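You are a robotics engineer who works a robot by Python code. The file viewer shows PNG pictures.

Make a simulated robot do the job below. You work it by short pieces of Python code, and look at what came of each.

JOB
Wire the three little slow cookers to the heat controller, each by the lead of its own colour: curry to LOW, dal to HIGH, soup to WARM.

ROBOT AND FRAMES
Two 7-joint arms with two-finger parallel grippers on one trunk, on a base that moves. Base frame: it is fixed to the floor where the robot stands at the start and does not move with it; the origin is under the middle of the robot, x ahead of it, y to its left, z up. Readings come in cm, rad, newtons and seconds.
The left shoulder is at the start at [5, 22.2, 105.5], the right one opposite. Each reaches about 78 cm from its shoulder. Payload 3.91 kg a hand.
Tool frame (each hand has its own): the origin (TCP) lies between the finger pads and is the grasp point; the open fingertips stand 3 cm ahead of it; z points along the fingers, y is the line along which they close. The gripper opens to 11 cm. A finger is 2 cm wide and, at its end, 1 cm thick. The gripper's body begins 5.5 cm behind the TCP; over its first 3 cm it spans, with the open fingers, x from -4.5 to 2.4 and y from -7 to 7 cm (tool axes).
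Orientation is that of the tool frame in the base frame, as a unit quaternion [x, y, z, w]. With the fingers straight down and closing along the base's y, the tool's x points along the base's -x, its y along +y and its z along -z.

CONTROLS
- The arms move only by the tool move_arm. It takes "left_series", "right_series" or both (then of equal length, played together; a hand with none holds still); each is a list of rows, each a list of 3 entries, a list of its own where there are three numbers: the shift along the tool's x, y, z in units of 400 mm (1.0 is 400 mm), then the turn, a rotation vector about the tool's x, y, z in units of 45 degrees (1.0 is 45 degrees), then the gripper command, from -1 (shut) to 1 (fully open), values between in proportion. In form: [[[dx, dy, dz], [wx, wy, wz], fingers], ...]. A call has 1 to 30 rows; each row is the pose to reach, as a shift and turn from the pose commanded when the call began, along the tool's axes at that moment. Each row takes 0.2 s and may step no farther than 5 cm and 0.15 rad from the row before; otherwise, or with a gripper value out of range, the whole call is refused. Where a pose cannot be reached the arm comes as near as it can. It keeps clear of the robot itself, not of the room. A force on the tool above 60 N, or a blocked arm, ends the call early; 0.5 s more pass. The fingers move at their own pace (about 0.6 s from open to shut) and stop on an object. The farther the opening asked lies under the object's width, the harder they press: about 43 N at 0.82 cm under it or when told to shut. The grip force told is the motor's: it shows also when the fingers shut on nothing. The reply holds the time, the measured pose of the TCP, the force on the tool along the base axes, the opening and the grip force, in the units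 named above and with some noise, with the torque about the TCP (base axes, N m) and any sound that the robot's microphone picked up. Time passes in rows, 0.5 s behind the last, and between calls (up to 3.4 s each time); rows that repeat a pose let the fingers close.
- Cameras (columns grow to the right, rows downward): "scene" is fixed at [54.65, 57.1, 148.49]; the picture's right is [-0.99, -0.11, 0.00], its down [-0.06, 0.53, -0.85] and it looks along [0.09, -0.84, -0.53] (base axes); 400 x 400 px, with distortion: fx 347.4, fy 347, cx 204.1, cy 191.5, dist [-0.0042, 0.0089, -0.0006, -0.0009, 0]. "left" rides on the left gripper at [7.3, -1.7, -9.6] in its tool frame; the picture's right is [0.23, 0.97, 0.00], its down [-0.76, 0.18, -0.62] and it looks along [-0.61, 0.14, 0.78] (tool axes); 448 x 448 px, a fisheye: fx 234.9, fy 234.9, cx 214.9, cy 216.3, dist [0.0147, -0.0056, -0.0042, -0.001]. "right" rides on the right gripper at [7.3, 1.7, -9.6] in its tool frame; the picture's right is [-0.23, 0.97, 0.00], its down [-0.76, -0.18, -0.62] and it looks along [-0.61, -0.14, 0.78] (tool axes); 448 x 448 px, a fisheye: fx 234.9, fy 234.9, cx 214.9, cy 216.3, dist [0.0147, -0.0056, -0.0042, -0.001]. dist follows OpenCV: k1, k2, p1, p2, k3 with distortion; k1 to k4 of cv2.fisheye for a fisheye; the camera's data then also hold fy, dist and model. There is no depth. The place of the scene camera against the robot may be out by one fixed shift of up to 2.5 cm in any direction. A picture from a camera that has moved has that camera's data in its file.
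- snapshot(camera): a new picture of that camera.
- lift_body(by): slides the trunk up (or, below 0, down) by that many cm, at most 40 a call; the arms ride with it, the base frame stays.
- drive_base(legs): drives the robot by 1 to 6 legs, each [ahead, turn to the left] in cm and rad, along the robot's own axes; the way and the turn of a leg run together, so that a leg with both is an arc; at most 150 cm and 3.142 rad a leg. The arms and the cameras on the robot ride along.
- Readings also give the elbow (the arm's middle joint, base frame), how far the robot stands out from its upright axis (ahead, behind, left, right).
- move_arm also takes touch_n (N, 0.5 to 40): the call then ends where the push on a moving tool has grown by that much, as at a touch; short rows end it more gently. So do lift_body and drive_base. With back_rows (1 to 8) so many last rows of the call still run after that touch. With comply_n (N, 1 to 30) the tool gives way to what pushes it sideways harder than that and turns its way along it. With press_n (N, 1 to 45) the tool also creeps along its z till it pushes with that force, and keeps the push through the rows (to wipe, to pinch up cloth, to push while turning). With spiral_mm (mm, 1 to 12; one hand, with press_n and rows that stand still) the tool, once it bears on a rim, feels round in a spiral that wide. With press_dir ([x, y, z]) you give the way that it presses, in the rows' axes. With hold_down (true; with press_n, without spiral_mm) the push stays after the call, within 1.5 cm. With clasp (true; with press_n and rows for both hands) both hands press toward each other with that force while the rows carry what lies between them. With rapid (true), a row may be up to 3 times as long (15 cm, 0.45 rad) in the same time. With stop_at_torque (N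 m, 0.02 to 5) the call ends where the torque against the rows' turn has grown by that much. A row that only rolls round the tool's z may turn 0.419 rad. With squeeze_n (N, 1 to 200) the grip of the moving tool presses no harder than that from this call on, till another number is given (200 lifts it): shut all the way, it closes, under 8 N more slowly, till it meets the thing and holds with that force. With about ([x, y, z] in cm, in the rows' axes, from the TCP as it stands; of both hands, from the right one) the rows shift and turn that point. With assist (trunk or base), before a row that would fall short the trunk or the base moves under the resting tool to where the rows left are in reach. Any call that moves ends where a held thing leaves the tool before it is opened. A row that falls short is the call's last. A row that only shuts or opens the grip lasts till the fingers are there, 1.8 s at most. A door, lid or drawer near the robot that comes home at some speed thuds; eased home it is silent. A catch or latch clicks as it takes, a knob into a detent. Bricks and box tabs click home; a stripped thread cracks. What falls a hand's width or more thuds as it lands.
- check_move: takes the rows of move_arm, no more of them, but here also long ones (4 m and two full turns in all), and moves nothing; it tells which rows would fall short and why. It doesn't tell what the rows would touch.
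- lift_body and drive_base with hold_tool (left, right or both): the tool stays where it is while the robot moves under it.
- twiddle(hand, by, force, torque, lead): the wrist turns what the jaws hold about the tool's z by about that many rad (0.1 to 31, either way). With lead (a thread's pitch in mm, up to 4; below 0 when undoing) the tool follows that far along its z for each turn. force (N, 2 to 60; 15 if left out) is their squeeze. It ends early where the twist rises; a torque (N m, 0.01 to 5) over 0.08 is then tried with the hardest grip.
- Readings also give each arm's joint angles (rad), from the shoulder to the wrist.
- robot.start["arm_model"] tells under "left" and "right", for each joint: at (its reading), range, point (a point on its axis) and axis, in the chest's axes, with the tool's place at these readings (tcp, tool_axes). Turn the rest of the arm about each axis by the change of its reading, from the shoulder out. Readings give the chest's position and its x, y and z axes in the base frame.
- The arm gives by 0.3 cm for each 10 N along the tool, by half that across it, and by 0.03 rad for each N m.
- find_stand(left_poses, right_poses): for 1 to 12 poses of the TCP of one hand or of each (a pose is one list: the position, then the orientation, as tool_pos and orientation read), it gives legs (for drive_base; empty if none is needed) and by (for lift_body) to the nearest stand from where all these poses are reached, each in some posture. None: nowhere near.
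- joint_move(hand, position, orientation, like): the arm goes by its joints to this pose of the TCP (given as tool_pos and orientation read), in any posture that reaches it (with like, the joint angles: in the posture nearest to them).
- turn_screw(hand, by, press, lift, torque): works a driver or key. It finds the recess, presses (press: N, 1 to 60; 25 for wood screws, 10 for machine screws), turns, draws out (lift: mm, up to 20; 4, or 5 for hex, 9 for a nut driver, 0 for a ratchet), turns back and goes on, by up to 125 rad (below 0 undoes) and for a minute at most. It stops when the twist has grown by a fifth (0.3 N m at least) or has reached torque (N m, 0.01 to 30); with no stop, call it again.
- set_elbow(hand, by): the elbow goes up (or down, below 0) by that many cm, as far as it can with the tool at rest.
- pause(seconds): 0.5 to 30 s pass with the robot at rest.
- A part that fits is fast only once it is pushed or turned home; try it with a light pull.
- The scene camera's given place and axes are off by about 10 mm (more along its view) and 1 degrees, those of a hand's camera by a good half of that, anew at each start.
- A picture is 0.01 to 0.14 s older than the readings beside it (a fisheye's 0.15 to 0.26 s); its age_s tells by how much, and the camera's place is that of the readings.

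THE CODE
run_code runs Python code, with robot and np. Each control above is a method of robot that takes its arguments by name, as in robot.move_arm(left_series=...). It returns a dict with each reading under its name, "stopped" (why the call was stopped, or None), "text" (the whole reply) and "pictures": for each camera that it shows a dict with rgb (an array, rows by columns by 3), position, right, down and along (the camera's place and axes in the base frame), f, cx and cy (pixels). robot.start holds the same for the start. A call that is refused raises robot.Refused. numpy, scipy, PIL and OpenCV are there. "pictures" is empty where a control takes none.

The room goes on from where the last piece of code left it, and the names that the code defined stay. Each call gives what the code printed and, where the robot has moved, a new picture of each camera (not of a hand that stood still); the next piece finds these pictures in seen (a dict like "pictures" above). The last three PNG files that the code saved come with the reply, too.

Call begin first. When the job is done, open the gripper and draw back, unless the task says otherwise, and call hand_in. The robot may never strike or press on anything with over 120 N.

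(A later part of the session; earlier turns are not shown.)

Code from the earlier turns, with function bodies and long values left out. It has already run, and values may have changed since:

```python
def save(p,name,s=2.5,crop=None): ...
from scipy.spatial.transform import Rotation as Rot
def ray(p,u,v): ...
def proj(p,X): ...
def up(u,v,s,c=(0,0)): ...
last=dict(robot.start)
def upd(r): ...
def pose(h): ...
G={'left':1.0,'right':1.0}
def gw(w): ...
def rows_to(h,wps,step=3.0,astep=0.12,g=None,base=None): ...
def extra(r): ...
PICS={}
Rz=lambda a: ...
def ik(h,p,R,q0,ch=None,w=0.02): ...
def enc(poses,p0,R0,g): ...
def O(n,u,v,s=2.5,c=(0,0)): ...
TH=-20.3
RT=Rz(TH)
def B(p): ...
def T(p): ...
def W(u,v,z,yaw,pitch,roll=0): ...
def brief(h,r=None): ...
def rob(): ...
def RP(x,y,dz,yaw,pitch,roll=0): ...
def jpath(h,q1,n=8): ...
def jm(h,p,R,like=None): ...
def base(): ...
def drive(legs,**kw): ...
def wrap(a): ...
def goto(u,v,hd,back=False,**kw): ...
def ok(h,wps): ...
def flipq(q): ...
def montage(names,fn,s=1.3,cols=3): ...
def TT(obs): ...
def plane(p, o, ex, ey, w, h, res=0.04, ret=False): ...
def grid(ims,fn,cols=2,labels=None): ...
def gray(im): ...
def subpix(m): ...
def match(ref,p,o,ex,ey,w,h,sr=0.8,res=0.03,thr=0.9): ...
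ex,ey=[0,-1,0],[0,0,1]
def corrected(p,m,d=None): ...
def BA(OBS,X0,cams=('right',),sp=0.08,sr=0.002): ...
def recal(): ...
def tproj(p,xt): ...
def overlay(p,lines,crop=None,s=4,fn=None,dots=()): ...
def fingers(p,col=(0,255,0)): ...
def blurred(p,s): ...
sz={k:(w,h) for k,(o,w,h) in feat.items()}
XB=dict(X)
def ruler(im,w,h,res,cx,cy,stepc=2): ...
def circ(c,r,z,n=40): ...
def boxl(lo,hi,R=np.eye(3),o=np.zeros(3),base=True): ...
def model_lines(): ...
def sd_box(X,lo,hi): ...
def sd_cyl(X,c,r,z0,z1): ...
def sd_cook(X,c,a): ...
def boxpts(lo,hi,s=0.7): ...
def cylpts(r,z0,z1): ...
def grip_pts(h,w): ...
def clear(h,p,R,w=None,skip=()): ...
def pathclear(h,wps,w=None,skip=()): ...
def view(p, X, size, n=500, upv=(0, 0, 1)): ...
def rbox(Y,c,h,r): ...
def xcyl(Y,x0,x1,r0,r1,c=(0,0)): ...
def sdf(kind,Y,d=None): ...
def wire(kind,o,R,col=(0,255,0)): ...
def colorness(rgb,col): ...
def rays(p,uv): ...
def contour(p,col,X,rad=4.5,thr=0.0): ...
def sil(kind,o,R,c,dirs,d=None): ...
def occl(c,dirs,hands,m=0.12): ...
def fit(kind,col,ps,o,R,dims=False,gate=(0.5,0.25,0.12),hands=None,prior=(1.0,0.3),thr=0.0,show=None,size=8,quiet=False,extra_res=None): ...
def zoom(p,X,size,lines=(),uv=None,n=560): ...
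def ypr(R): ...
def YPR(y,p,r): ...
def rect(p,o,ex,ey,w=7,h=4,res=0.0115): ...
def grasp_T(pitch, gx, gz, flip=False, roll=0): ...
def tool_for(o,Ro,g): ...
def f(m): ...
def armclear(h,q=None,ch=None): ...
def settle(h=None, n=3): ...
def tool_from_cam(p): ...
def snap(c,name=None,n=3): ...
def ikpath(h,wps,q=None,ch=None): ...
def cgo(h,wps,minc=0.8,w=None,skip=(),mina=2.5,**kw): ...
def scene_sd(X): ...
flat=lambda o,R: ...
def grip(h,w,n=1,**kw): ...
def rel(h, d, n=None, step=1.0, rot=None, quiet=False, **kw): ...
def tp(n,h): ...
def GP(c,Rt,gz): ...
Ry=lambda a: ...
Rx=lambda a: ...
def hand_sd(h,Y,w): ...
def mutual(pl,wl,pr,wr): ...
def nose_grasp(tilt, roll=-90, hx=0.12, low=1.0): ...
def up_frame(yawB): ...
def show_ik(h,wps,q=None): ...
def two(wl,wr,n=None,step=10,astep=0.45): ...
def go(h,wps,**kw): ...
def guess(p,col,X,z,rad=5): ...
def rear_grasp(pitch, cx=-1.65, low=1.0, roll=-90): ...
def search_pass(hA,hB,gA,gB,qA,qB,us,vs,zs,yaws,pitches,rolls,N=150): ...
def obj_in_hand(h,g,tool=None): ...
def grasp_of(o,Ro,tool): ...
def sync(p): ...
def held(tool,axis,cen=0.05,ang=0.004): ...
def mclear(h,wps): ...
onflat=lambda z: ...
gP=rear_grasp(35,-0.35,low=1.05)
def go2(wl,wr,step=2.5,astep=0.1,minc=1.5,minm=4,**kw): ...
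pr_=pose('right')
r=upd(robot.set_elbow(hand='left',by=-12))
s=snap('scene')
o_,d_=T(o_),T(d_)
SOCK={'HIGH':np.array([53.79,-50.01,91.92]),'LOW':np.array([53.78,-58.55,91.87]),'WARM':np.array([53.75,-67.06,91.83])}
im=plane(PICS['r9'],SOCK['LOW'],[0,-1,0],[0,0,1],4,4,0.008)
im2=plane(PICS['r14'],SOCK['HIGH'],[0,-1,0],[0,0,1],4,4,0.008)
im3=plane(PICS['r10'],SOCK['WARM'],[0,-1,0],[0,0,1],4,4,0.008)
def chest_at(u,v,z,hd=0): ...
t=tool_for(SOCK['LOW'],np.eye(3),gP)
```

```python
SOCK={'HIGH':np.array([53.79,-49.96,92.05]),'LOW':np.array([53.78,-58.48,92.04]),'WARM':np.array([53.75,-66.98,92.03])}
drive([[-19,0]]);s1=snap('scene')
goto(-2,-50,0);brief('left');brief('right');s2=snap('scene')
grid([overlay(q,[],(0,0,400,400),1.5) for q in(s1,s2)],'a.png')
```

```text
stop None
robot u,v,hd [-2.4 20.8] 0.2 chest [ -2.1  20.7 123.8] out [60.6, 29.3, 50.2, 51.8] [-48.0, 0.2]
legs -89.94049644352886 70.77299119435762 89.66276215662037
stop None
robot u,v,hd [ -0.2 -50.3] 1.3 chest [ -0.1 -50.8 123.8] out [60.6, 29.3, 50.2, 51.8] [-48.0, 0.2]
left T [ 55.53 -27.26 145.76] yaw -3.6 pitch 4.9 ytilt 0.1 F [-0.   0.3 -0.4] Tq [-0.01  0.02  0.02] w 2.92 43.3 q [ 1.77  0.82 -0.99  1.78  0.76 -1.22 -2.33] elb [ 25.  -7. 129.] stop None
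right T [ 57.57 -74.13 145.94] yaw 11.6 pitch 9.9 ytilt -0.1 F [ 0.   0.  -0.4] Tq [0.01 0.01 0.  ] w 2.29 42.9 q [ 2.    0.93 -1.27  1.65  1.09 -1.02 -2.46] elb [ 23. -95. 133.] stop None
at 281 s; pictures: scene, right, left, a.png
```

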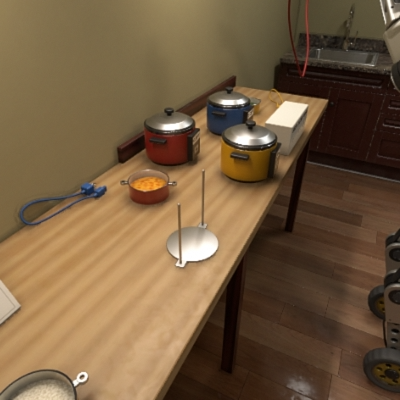

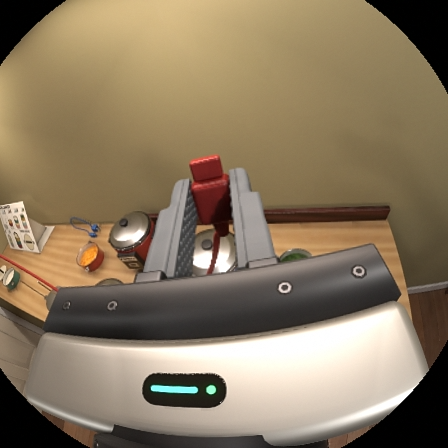

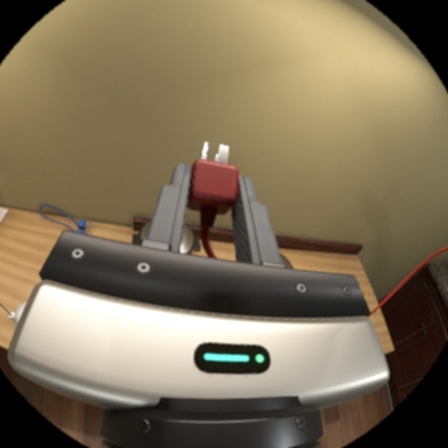

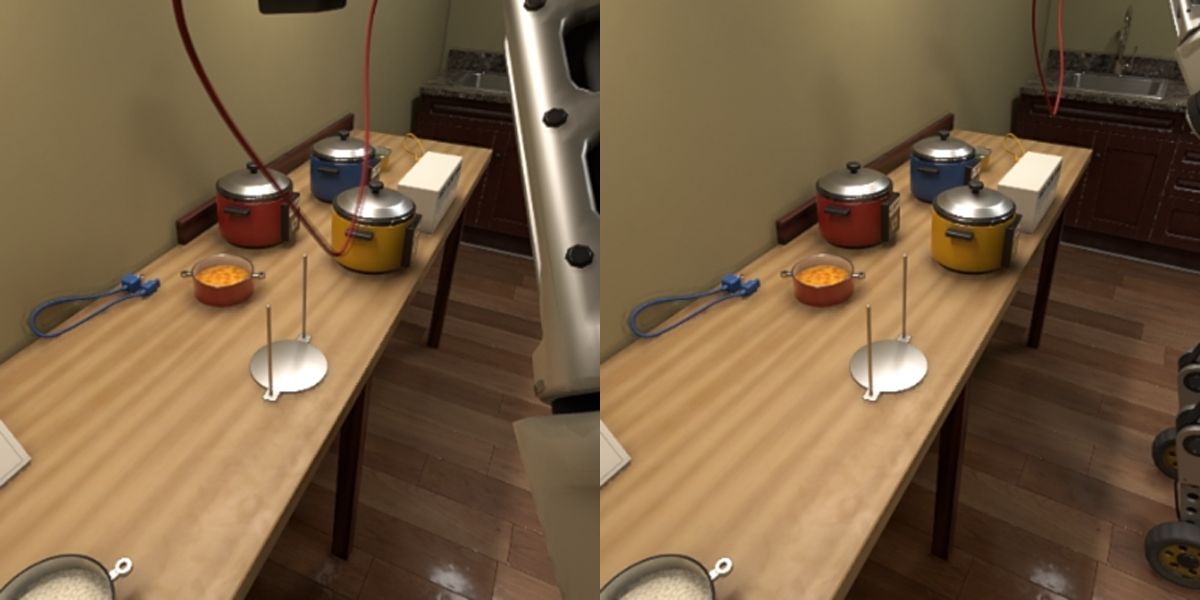

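```python
I3=np.eye(3)
tL=tool_for(SOCK['LOW']+[-9,0,0],I3,gP);tL1=tool_for(np.array([44,-45,120.]),YPR(5,0,45),gP)
go2([tL1,tL],[W(44,-78,124,20,15),W(42,-72,102,45,20)],step=2.5)
settle(n=1);pr=snap('right','r36');pl=snap('left','l45');save(pr,'a.png',2);save(pl,'b.png',2)
```

```text
left T [ 41.34 -56.94  92.07] yaw 64.2 pitch 99.2 ytilt 89.8 F [-0.4  0.  -0.5] Tq [0.01 0.04 0.01] w 2.92 43.1 q [ 0.3   0.32 -1.21  1.67 -1.32 -0.54  0.17] elb [ 13. -20.  97.] stop None
right T [ 41.89 -71.97 101.94] yaw 44.8 pitch 20.4 ytilt 0.2 F [ 0.1  0.8 -0.3] Tq [ 0.05  0.05 -0.03] w 2.29 42.7 q [ 0.82  1.48 -1.38  2.18 -1.51 -0.06 -0.45] elb [  10. -102.  121.] stop None
at 289 s; pictures: scene, right, left, a.png, b.png
```

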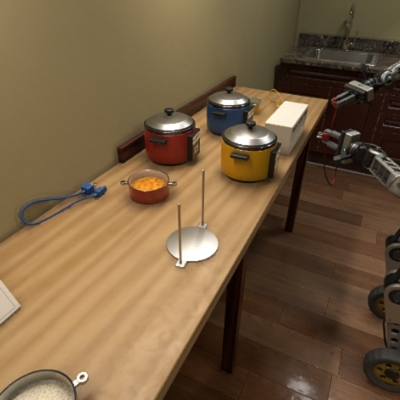

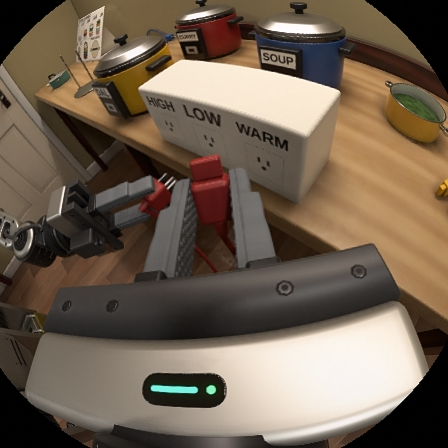

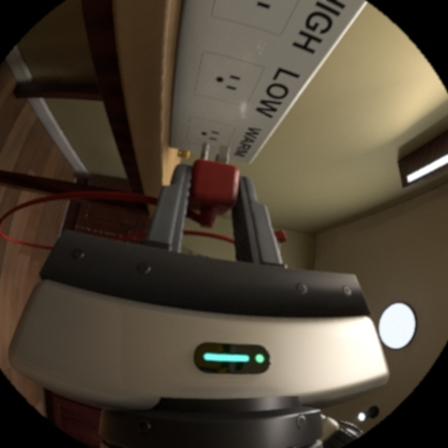

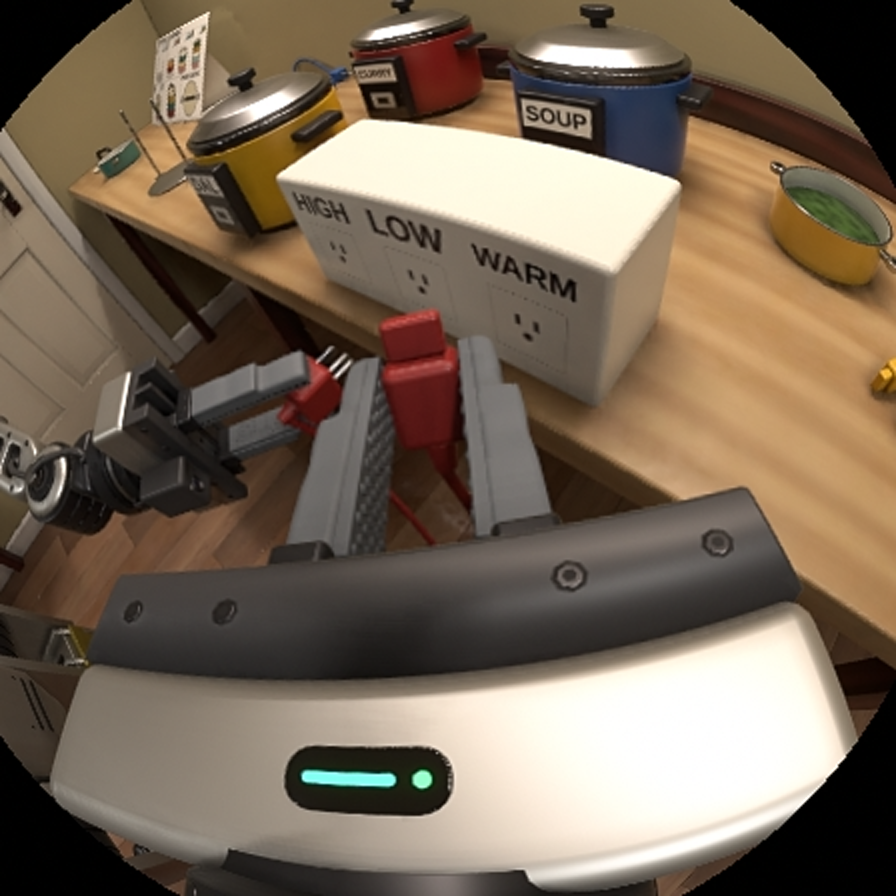

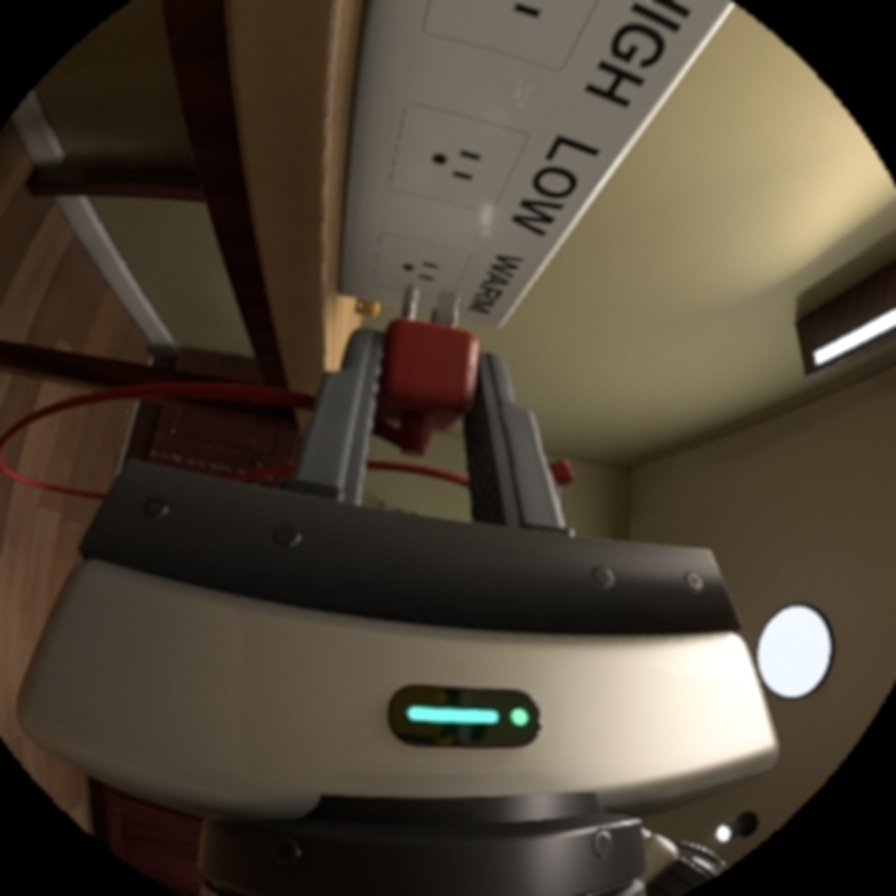

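```python
tL=tool_for(SOCK['LOW']+[-3.0,0,0],I3,gP)
cgo('left',[tL],step=1,touch_n=4)
wps=[W(46,-67,100,25,25)];print(mclear('right',wps));cgo('right',wps)
settle(n=1);pr=snap('right','r37');pl=snap('left','l46')
def sockwire(o,col=(255,255,0)):
    L=[]
    for s in(1,-1): L.append((o+np.array([[0,s*.635-.15,-.01],[0,s*.635+.15,-.01],[0,s*.635+.15,.83],[0,s*.635-.15,.83],[0,s*.635-.15,-.01]]))@RT.T)
    a=np.linspace(0,2*np.pi,12);L.append((o+np.stack([0*a,.32*np.cos(a),-.78+.32*np.sin(a)],-1))@RT.T)
    return [(l,col) for l in L]
o,Ro=obj_in_hand('left',gP,pl['tool']);print(o,ypr(Ro))
grid([zoom(q,SOCK['LOW']+[-2,0,0],9,sockwire(SOCK['LOW'])+wire('plug',o,Ro),n=680) for q in(pr,pl)]+[zoom(q,SOCK['LOW']+[-2,0,0],9,n=680) for q in(pr,pl)],'a.png')
```

```text
left T [ 47.64 -57.05  92.07] yaw 64.2 pitch 99.2 ytilt 89.8 F [-0.1 -0.8 -0.6] Tq [ 0.03 -0.01 -0.01] w 2.92 43.0 q [ 0.41  0.26 -1.16  1.5  -1.34 -0.44  0.28] elb [ 17. -22.  98.] stop None
(6.7, 'fing', 'fing')
right T [ 46.03 -67.02 100.26] yaw 25.0 pitch 24.8 ytilt -0.1 F [ 0.2 -0.5  0.1] Tq [-0.    0.03 -0.03] w 2.29 43.5 q [ 1.56  1.07 -2.21  2.22 -0.31 -0.76 -1.29] elb [ 22. -98. 123.] stop None
[ 50.86  -58.658  92.218] [-0.   0.1  0.1]
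at 296 s; pictures: scene, right, left, a.png
```

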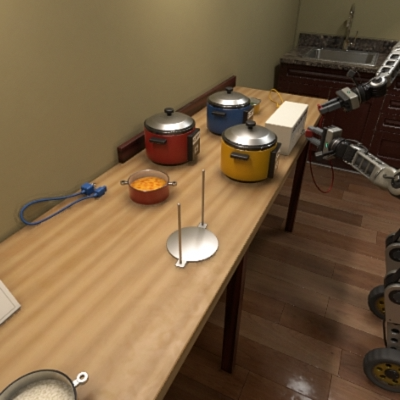

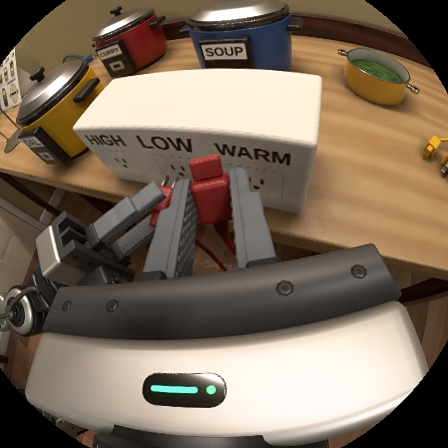

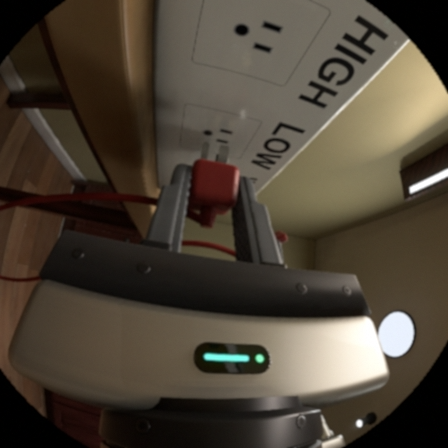

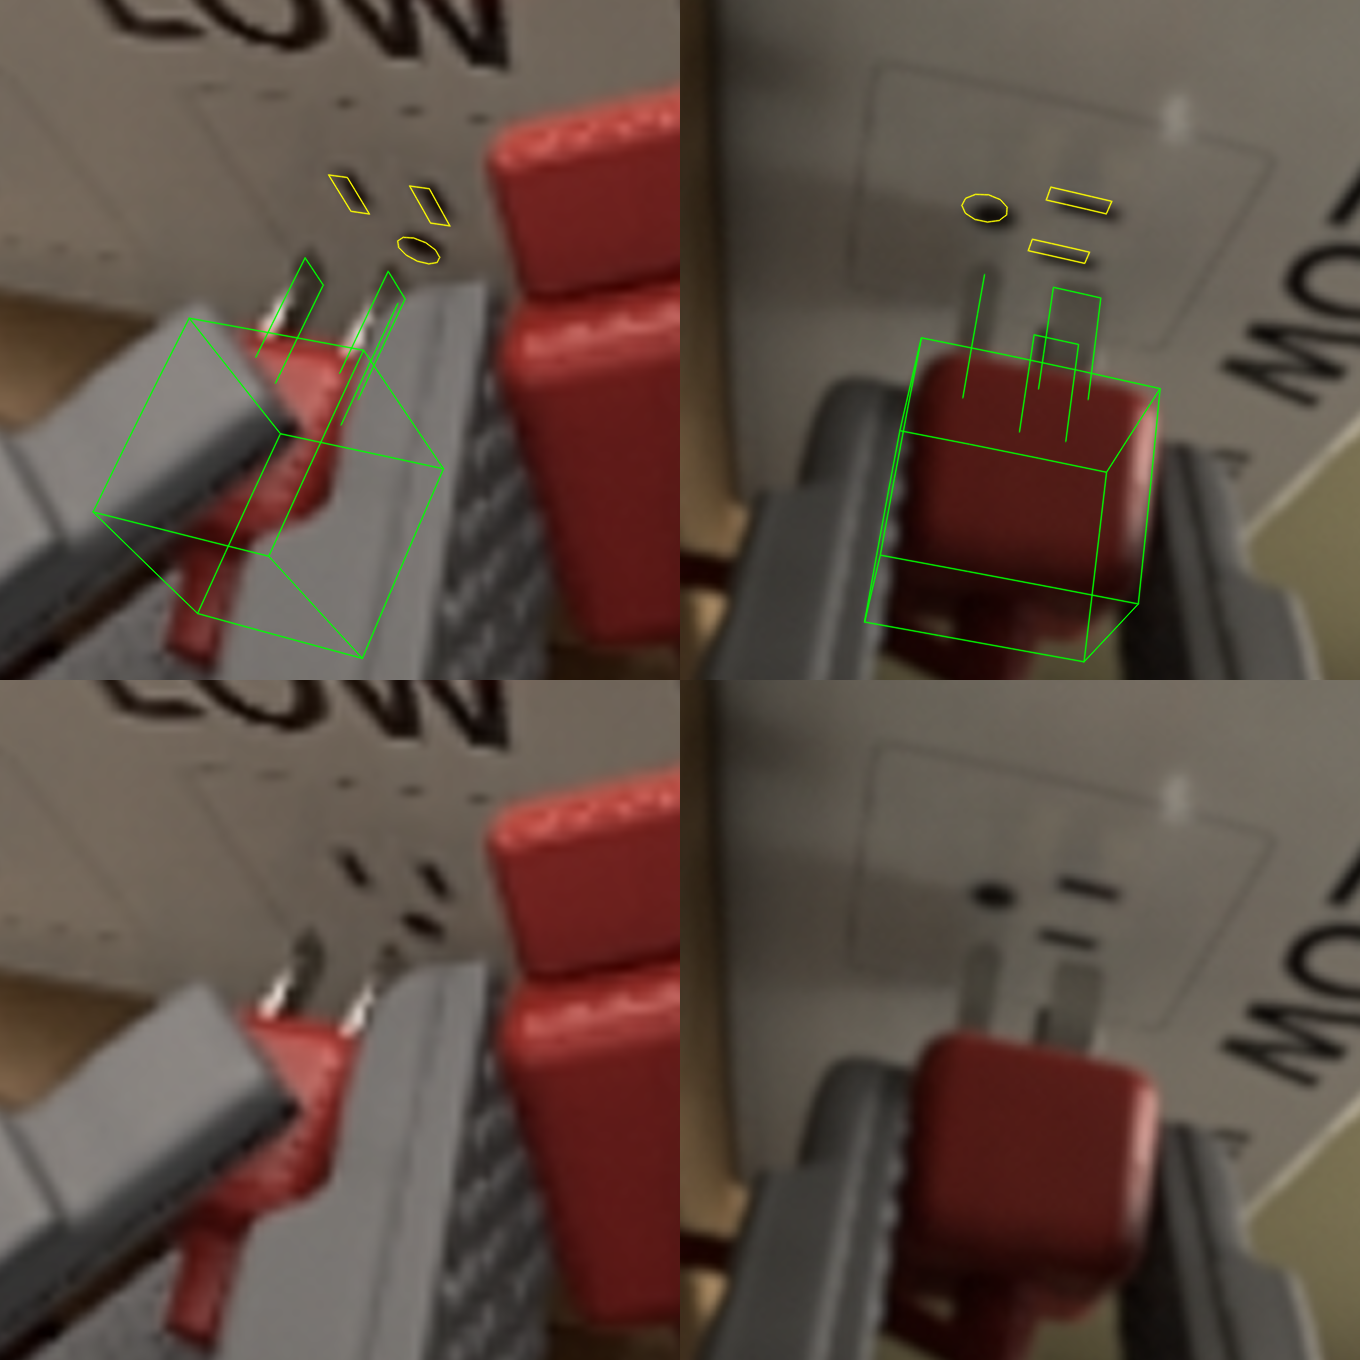

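```python
def rel_err(views,X,size,n,axis,o_plug,o_sock):
    # views: (picture, offset of socket from its overlay, offset of plug from its overlay) in zoom pixels
    axis=np.array(axis,float);e1=np.cross([0,0,1],axis);e2=np.array([0,0,1.]);A=[];b=[]
    for p,ds,dp in views:
        s=n/(size*235/np.linalg.norm(B(X)-p['position']));J=lambda d:(proj(p,B(o_sock+d*.05))-proj(p,B(o_sock-d*.05)))*10*s
        a=J(axis);nn=np.array([-a[1],a[0]])/np.linalg.norm(a);A.append([nn@J(e1),nn@J(e2)]);b.append(nn@(np.array(dp,float)-ds))
    d=np.linalg.lstsq(np.array(A),np.array(b),rcond=None)[0];m=o_plug-o_sock
    e=np.array([m@e1+d[0],m@e2+d[1]]);print('A',np.array(A).round(0).tolist(),'model',(m@e1).round(2),(m@e2).round(2),'corr',d.round(2),'plug-socket (left,up)',e.round(2));return e
e=rel_err([(pr,(4.5,-5.5),(3,0)),(pl,(9,9),(1.5,-8))],SOCK['LOW']+[-2,0,0],9,680,[1,0,0],o,SOCK['LOW'])
rel('left',[0.6,-e[0],-e[1]],n=3,touch_n=3)
pr=snap('right','r38');pl=snap('left','l47');o,Ro=obj_in_hand('left',gP,pl['tool']);print(o,ypr(Ro))
grid([zoom(q,SOCK['LOW']+[-1,0,0],6,sockwire(SOCK['LOW'])+wire('plug',o,Ro)[6:],n=600) for q in(pr,pl)]+[zoom(q,SOCK['LOW']+[-1,0,0],6,n=600) for q in(pr,pl)],'a.png')
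```

```text
A [[-61.0, -41.0], [8.0, 72.0]] model -0.18 0.18 corr [ 0.08 -0.15] plug-socket (left,up) [-0.09  0.03]
left T [ 48.1  -56.95  91.99] yaw 37.7 pitch 72.6 ytilt 89.8 F [ 0.4 -0.5 -0.7] Tq [0.01 0.   0.02] w 2.92 42.8 q [ 0.43  0.26 -1.16  1.48 -1.35 -0.44  0.31] elb [ 17. -22.  98.] stop None
[ 51.397 -58.418  91.957] [-0.1  0.1  0. ]
at 297 s; pictures: scene, left, a.png
```

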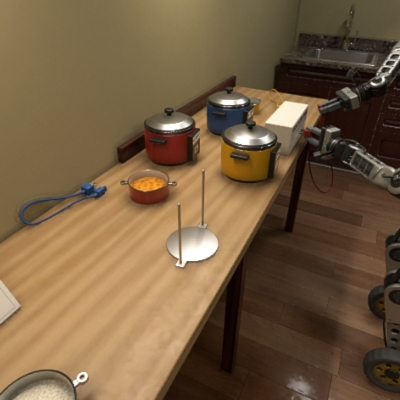

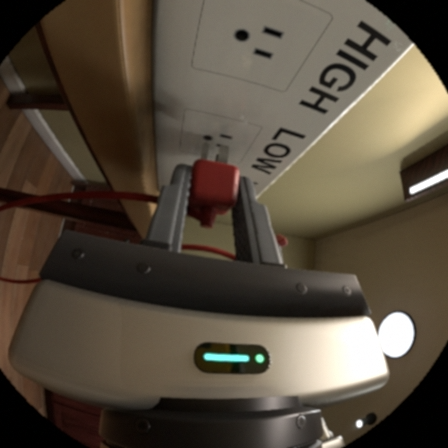

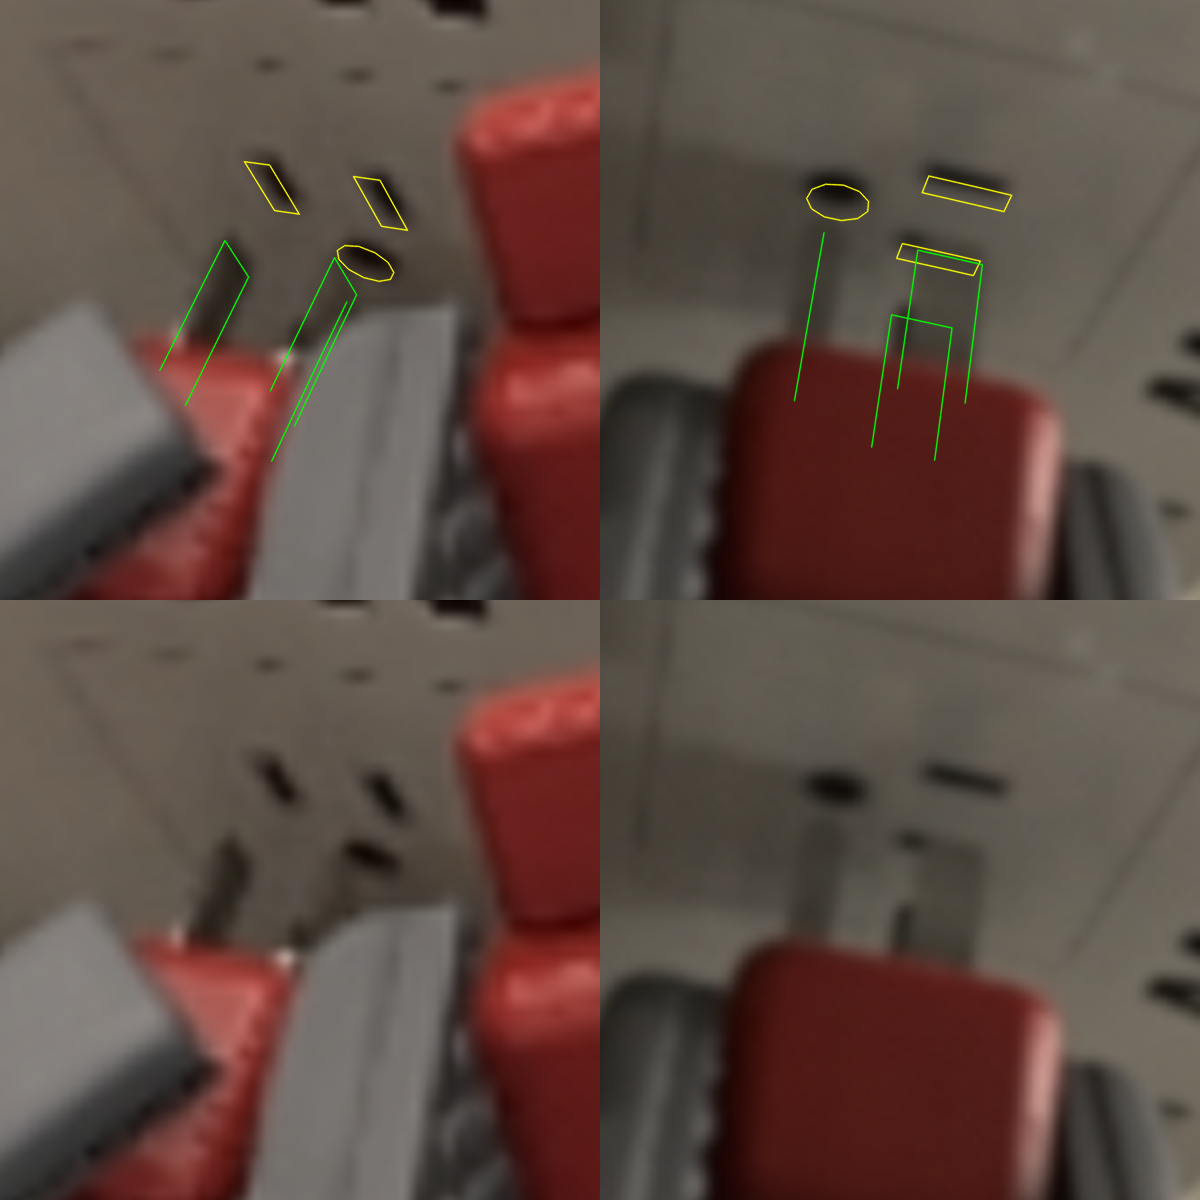

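```python
def creep(h,d,total,stepc=0.2,fmax=10,hold=2):
    d=np.array(d,float);d/=np.linalg.norm(d);p0=T(pose(h)[0]);s=0
    while s<total-1e-6:
        p,R=pose(h);dt=(R.T@B(d*stepc)/40).tolist()
        r=upd(robot.move_arm(**{h+'_series':[[dt,[0,0,0],G[h]]]*(1+hold)}));extra(r);s+=stepc
        F=T(r[h+'_contact_force']);print('cmd %.2f'%s,'moved',(T(pose(h)[0])-p0).round(2),'F',F.round(1),'Tq',T(r[h+'_wrist_torque']).round(2),r[h+'_width'])
        if r['stopped'] or np.linalg.norm(F)>fmax: break
    return r
creep('left',[1,0,0],1.6,fmax=8)
pr=snap('right','r39');pl=snap('left','l48')
grid([zoom(q,SOCK['LOW']+[-1,0,0],7,sockwire(SOCK['LOW']),n=600) for q in(pr,pl)],'a.png')
```

```text
cmd 0.20 moved [ 0.16  0.01 -0.03] F [-0.3 -0.3 -1. ] Tq [-0.03 -0.   -0.04] 2.92
cmd 0.40 moved [ 0.4  -0.03  0.06] F [-0.1  0.5 -0.5] Tq [0.03 0.   0.01] 2.92
cmd 0.60 moved [ 0.53 -0.02  0.02] F [-1.7 -1.6  0.1] Tq [-0.01  0.02 -0.07] 2.92
cmd 0.80 moved [0.78 0.03 0.1 ] F [-0.8 -0.3  0. ] Tq [ 0.01  0.04 -0.05] 2.92
cmd 1.00 moved [ 0.87 -0.06  0.06] F [-2.5 -1.9  0.3] Tq [-0.    0.03 -0.1 ] 2.92
cmd 1.20 moved [ 1.06 -0.    0.05] F [-2.6 -2.   0.2] Tq [ 0.03  0.   -0.11] 2.92
cmd 1.40 moved [ 1.23 -0.11  0.13] F [-4.9 -2.3 -0.3] Tq [ 0.02 -0.   -0.17] 2.92
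cmd 1.60 moved [ 1.47 -0.01  0.06] F [-4.7 -2.5 -0.6] Tq [-0.   -0.04 -0.14] 2.92
at 303 s; pictures: scene, left, a.png
```

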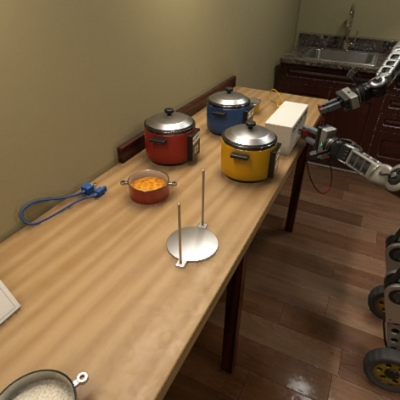

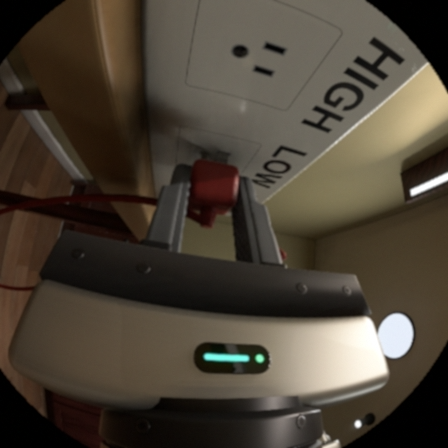

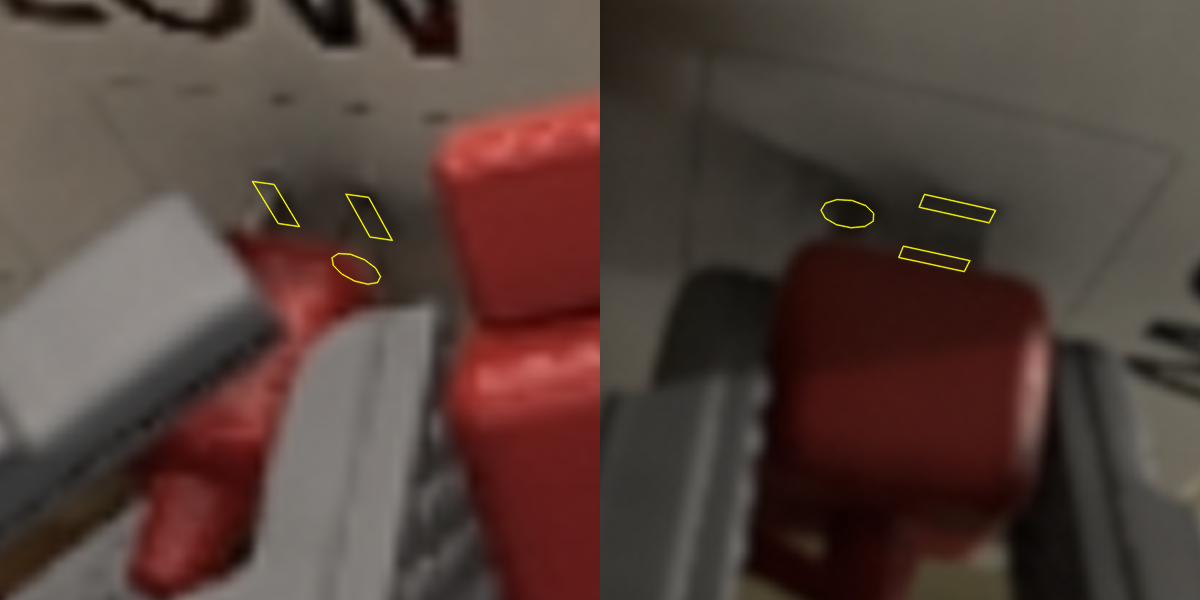

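```python
rel('left',[0,-0.04,0],n=2)
creep('left',[1,0,0],1.8,fmax=20)
pr=snap('right','r40');pl=snap('left','l49')
grid([zoom(q,SOCK['LOW']+[-1,0,0],7,sockwire(SOCK['LOW']),n=600) for q in(pr,pl)],'a.png')
def boxshift(p):
    out=[]
    for k in('t1','t2','t3','t4','t5','t6','sH','sW'):
        w,h=sz[k];uv=match(blurred(PICS['r9'],0.7),p,T(XB[k]),ex,ey,w,h,sr=1.2,thr=0.8)
        if uv is not None: out.append((k,(uv-proj(p,XB[k])).round(1).tolist()))
    return out
print(boxshift(PICS['r37']));print(boxshift(pr))
```

```text
left T [ 49.57 -56.96  92.05] yaw 127.4 pitch 162.9 ytilt 89.9 F [-4.  -1.3  0.3] Tq [ 0.01 -0.02 -0.14] w 2.92 43.1 q [ 0.46  0.24 -1.16  1.43 -1.39 -0.41  0.36] elb [ 18. -23.  98.] stop None
cmd 0.20 moved [0.   0.04 0.03] F [-4.8 -2.  -0.1] Tq [-0.01 -0.04 -0.15] 2.92
cmd 0.40 moved [ 0.13 -0.1  -0.08] F [-7.9 -0.4  0.8] Tq [ 0.01 -0.07 -0.11] 2.92
cmd 0.60 moved [ 0.26 -0.04  0.03] F [-9.2  0.3  0.9] Tq [-0.01 -0.05 -0.1 ] 2.92
cmd 0.80 moved [ 0.51 -0.02  0.1 ] F [-11.9   0.8   0.7] Tq [-0.02 -0.07 -0.12] 2.92
cmd 1.00 moved [ 0.56 -0.03  0.07] F [-14.5   0.9   0.9] Tq [ 0.02 -0.09 -0.14] 2.92
  >> heard: snap
cmd 1.20 moved [ 0.7  -0.05 -0.06] F [-10.8  -1.    1.2] Tq [-0.04 -0.08 -0.15] 2.92
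cmd 1.40 moved [ 0.86 -0.01  0.05] F [-12.7   0.5   0.4] Tq [ 0.02 -0.06 -0.14] 2.92
cmd 1.60 moved [ 0.87 -0.02  0.05] F [-17.3   1.8   0.1] Tq [ 0.02 -0.11 -0.07] 2.92
cmd 1.80 moved [ 0.95 -0.06 -0.05] F [-21.6   2.2   0. ] Tq [ 0.03 -0.14 -0.02] 2.92
[('t1', [0.5, -0.5]), ('t2', [0.5, -0.6]), ('t3', [0.8, -0.7]), ('t4', [0.8, -0.7]), ('t5', [1.0, -0.7]), ('t6', [1.0, -0.8]), ('sH', [0.5, -0.6])]
[('t1', [-0.4, -2.1]), ('t2', [-0.6, -2.3]), ('t3', [-0.6, -2.5]), ('t4', [-0.6, -2.6]), ('t5', [-0.5, -2.7]), ('t6', [-0.4, -2.8]), ('sH', [-0.4, -2.0]), ('sW', [-0.1, -2.1])]
at 310 s; pictures: scene, left, a.png
```

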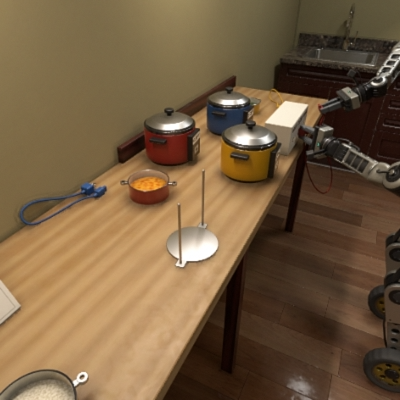

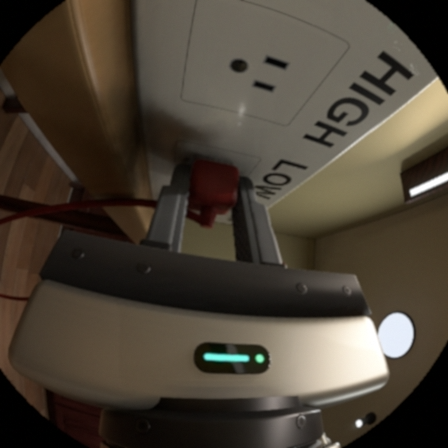

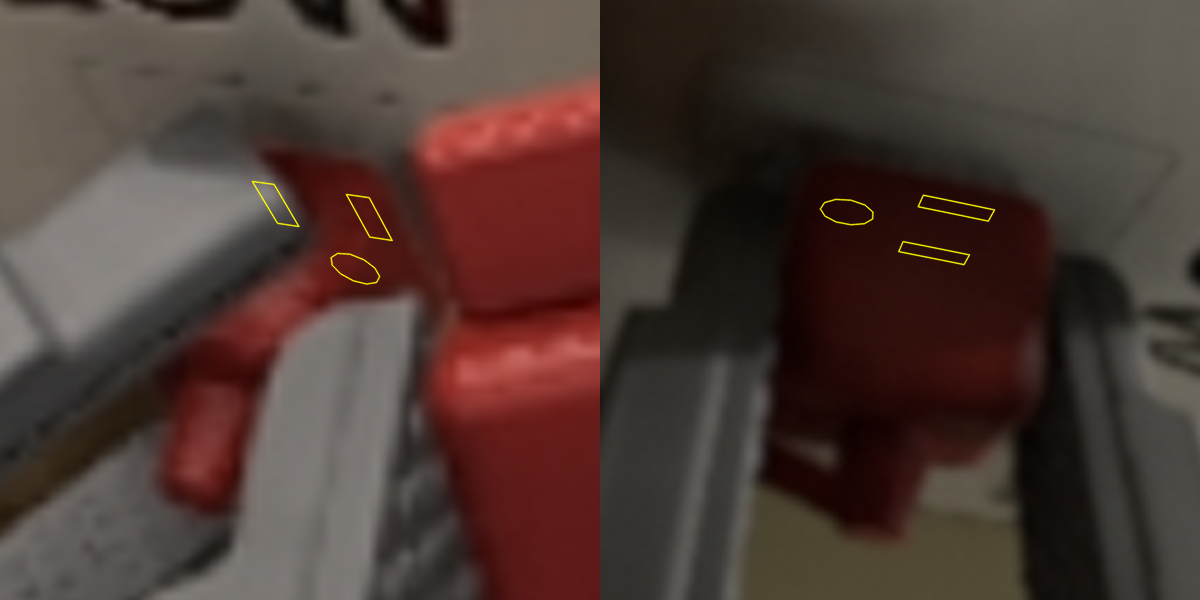

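```python
rel('left',[-0.55,0,0],n=2);grip('left',4.3);brief('left')
p,R=pose('left');go('left',[(p-R[:,2]*8,R)],step=1,touch_n=4)
pr=snap('right','r41');pl=snap('left','l50')
grid([zoom(q,SOCK['LOW']+[-1.5,0,0],10,wire('plug',SOCK['LOW'],I3)[:6],n=600) for q in(pr,pl)],'a.png')
```

```text
left T [ 50.53 -57.03  92.  ] yaw -71.0 pitch -35.6 ytilt 89.7 F [-8.8 -0.3  0.4] Tq [-0.01 -0.09 -0.12] w 2.92 43.1 q [ 0.48  0.23 -1.16  1.38 -1.44 -0.4   0.43] elb [ 18. -23.  98.] stop None
left T [ 50.55 -57.    92.02] yaw -63.9 pitch -28.5 ytilt 89.6 F [-0.2 -0.2  0. ] Tq [-0.02 -0.02  0.  ] w 4.31 0.0 q [ 0.48  0.23 -1.16  1.38 -1.44 -0.4   0.43] elb [ 18. -23.  98.] stop None
left T [ 44.3  -52.34  91.98] yaw -78.9 pitch -43.9 ytilt 89.6 F [ 0.9 -0.   0.7] Tq [ 0.    0.   -0.04] w 4.29 0.1 q [ 0.32  0.43 -1.15  1.67 -1.4  -0.46  0.33] elb [ 14. -18.  98.] stop None
at 316 s; pictures: scene, left, a.png
```

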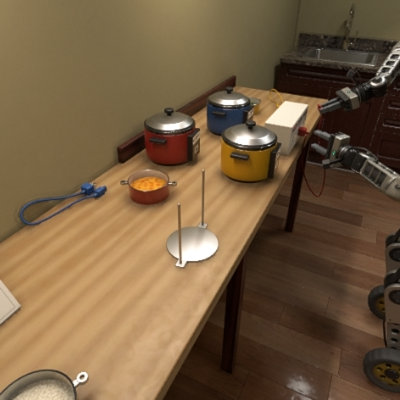

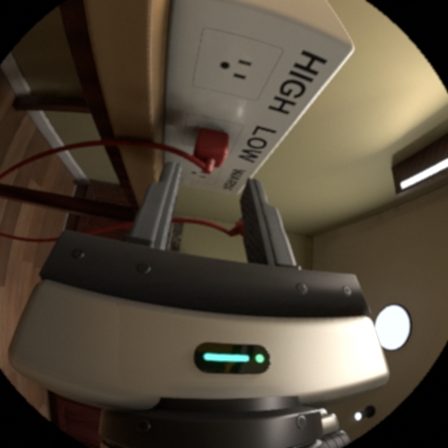

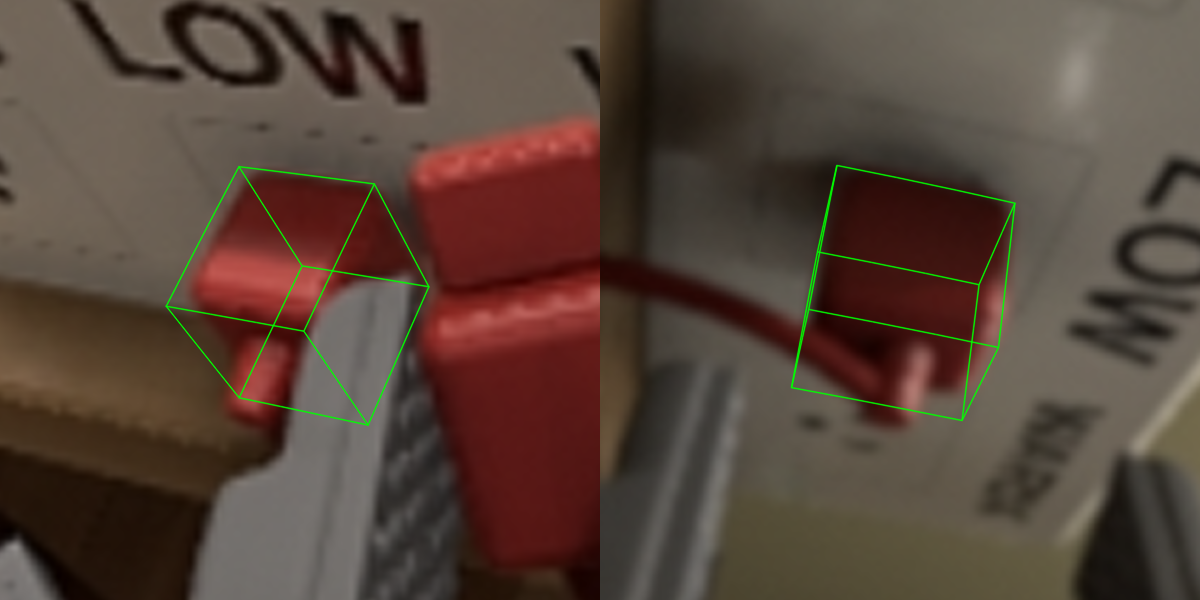

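```python
cgo('left',[(pose('left')[0]+B([-2,10,6]),pose('left')[1]),W(46,-26,121,-5,25)],g=gw(6))
cgo('right',[W(44,-72,113,10,30)])
drive([[0,23.5]]);brief('right');brief('left');s1=snap('scene')
drive([[15,0]]);s2=snap('scene');brief('right')
grid([overlay(q,[],(200,50,400,250),3) for q in(s1,s2)],'a.png')
```

```text
left T [ 46.13 -25.89 121.04] yaw -4.8 pitch 25.5 ytilt -0.0 F [-0.   0.4  0.5] Tq [-0.02  0.02  0.  ] w 6.01 0.1 q [ 1.6   1.28 -1.39  2.38  0.73 -1.13 -1.97] elb [ 14.  -0. 125.] stop None
right T [ 43.98 -71.96 112.98] yaw 10.2 pitch 29.9 ytilt 0.0 F [-0.  -0.4 -0.2] Tq [-0.02  0.02  0.01] w 2.29 43.0 q [ 1.98  1.29 -2.1   2.49  0.47 -1.02 -1.7 ] elb [  15. -101.  127.] stop None
stop None
robot u,v,hd [  0. -51.] 25.2 chest [ -0.1 -50.6 124.4] out [50.4, 29.3, 56.3, 56.7] [-48.5, -0.2]
right T [ 48.84 -52.45 113.04] yaw 33.9 pitch 29.8 ytilt -0.1 F [ 0.4 -0.4 -0.8] Tq [ 0.04  0.01 -0.01] w 2.29 42.9 q [ 1.98  1.29 -2.1   2.49  0.48 -1.02 -1.7 ] elb [ 34. -90. 128.] stop None
left T [ 32.14  -9.34 121.16] yaw 19.0 pitch 25.6 ytilt 0.1 F [-0.8  1.2 -0.2] Tq [ 0.03 -0.01 -0.01] w 6.01 0.0 q [ 1.6   1.28 -1.38  2.38  0.74 -1.14 -1.97] elb [ -7.   1. 125.] stop None
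stop None
robot u,v,hd [ 13.5 -44.3] 25.2 chest [ 13.8 -44.3 124.2] out [50.7, 29.3, 56.3, 56.6] [-48.5, -0.2]
right T [ 62.62 -45.71 112.89] yaw 34.0 pitch 30.0 ytilt -0.1 F [ 0.3  1.1 -0.3] Tq [-0.03  0.04  0.01] w 2.29 43.0 q [ 1.98  1.29 -2.1   2.49  0.48 -1.02 -1.7 ] elb [ 48. -83. 127.] stop None
at 328 s; pictures: scene, right, left, a.png
```

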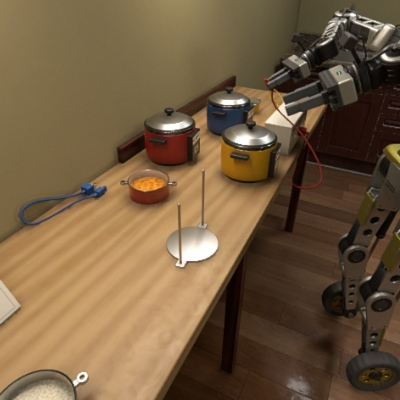

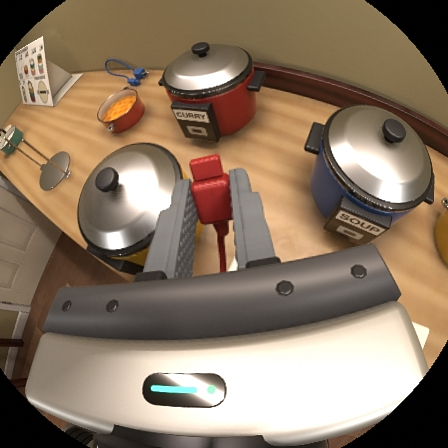

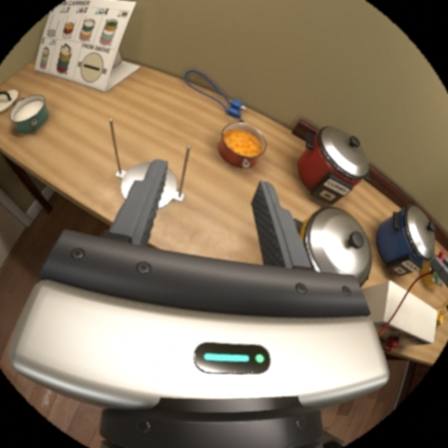

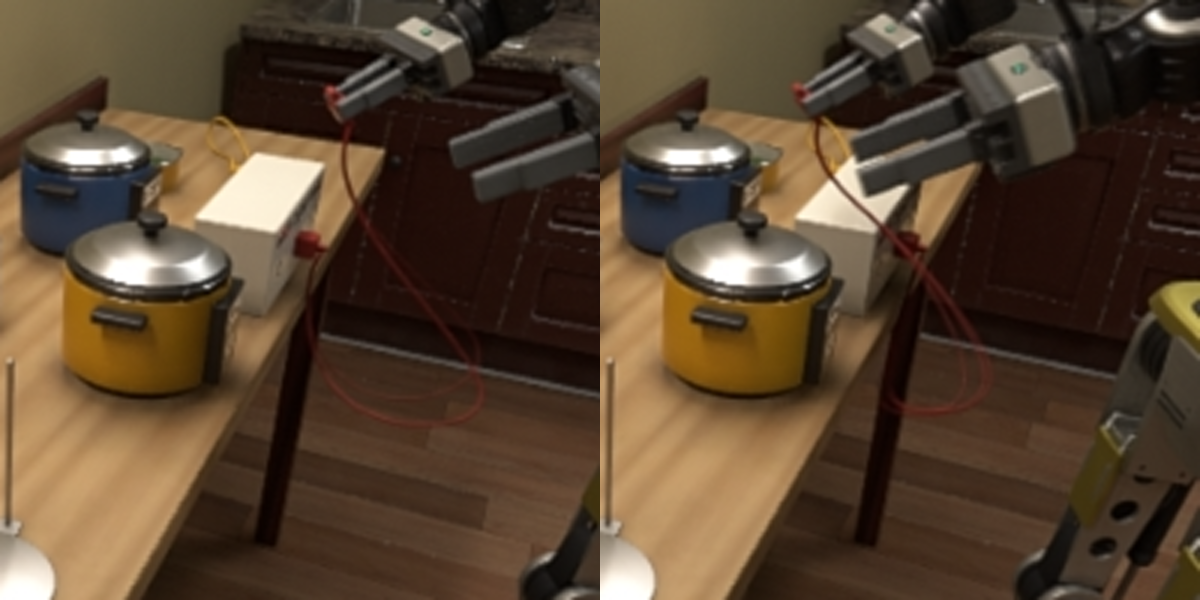

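```python
snap('right','r42')
cgo('right',[W(63,-36,112,25,30),W(72,-36,112,25,35)])
drive([[13,0]],hold_tool='right');brief('right');brief('left')
settle(n=1);s1=snap('scene');pr=snap('right','r43');pl=snap('left','l51')
grid([overlay(s1,[],(200,50,400,250),3),overlay(pl,[],(248,180,448,380),3)],'a.png')
```

```text
right T [ 71.67 -36.05 112.72] yaw 25.4 pitch 34.5 ytilt -0.0 F [-0.1 -0.4 -0.4] Tq [0.01 0.04 0.  ] w 2.29 42.8 q [ 1.89  0.78 -1.99  1.96  0.7  -1.06 -1.61] elb [ 55. -71. 131.] stop None
stop None
robot u,v,hd [ 25.6 -39.1] 25.2 chest [ 25.2 -38.8 124.2] out [50.4, 29.3, 56.3, 51.8] [-48.5, -0.3]
right T [ 71.67 -36.09 112.59] yaw 25.2 pitch 34.8 ytilt -0.0 F [-0.6 -0.1 -0.2] Tq [-0.04 -0.01 -0.04] w 2.29 43.0 q [ 1.94  0.94 -2.    2.47  0.61 -1.36 -1.41] elb [ 66. -70. 130.] stop None
left T [ 57.53   2.72 121.25] yaw 19.1 pitch 25.4 ytilt 0.0 F [ 0.4 -0.3  0.1] Tq [0.03 0.02 0.01] w 6.01 0.0 q [ 1.6   1.28 -1.38  2.38  0.74 -1.14 -1.97] elb [ 18.  13. 125.] stop None
at 334 s; pictures: scene, right, left, a.png
```

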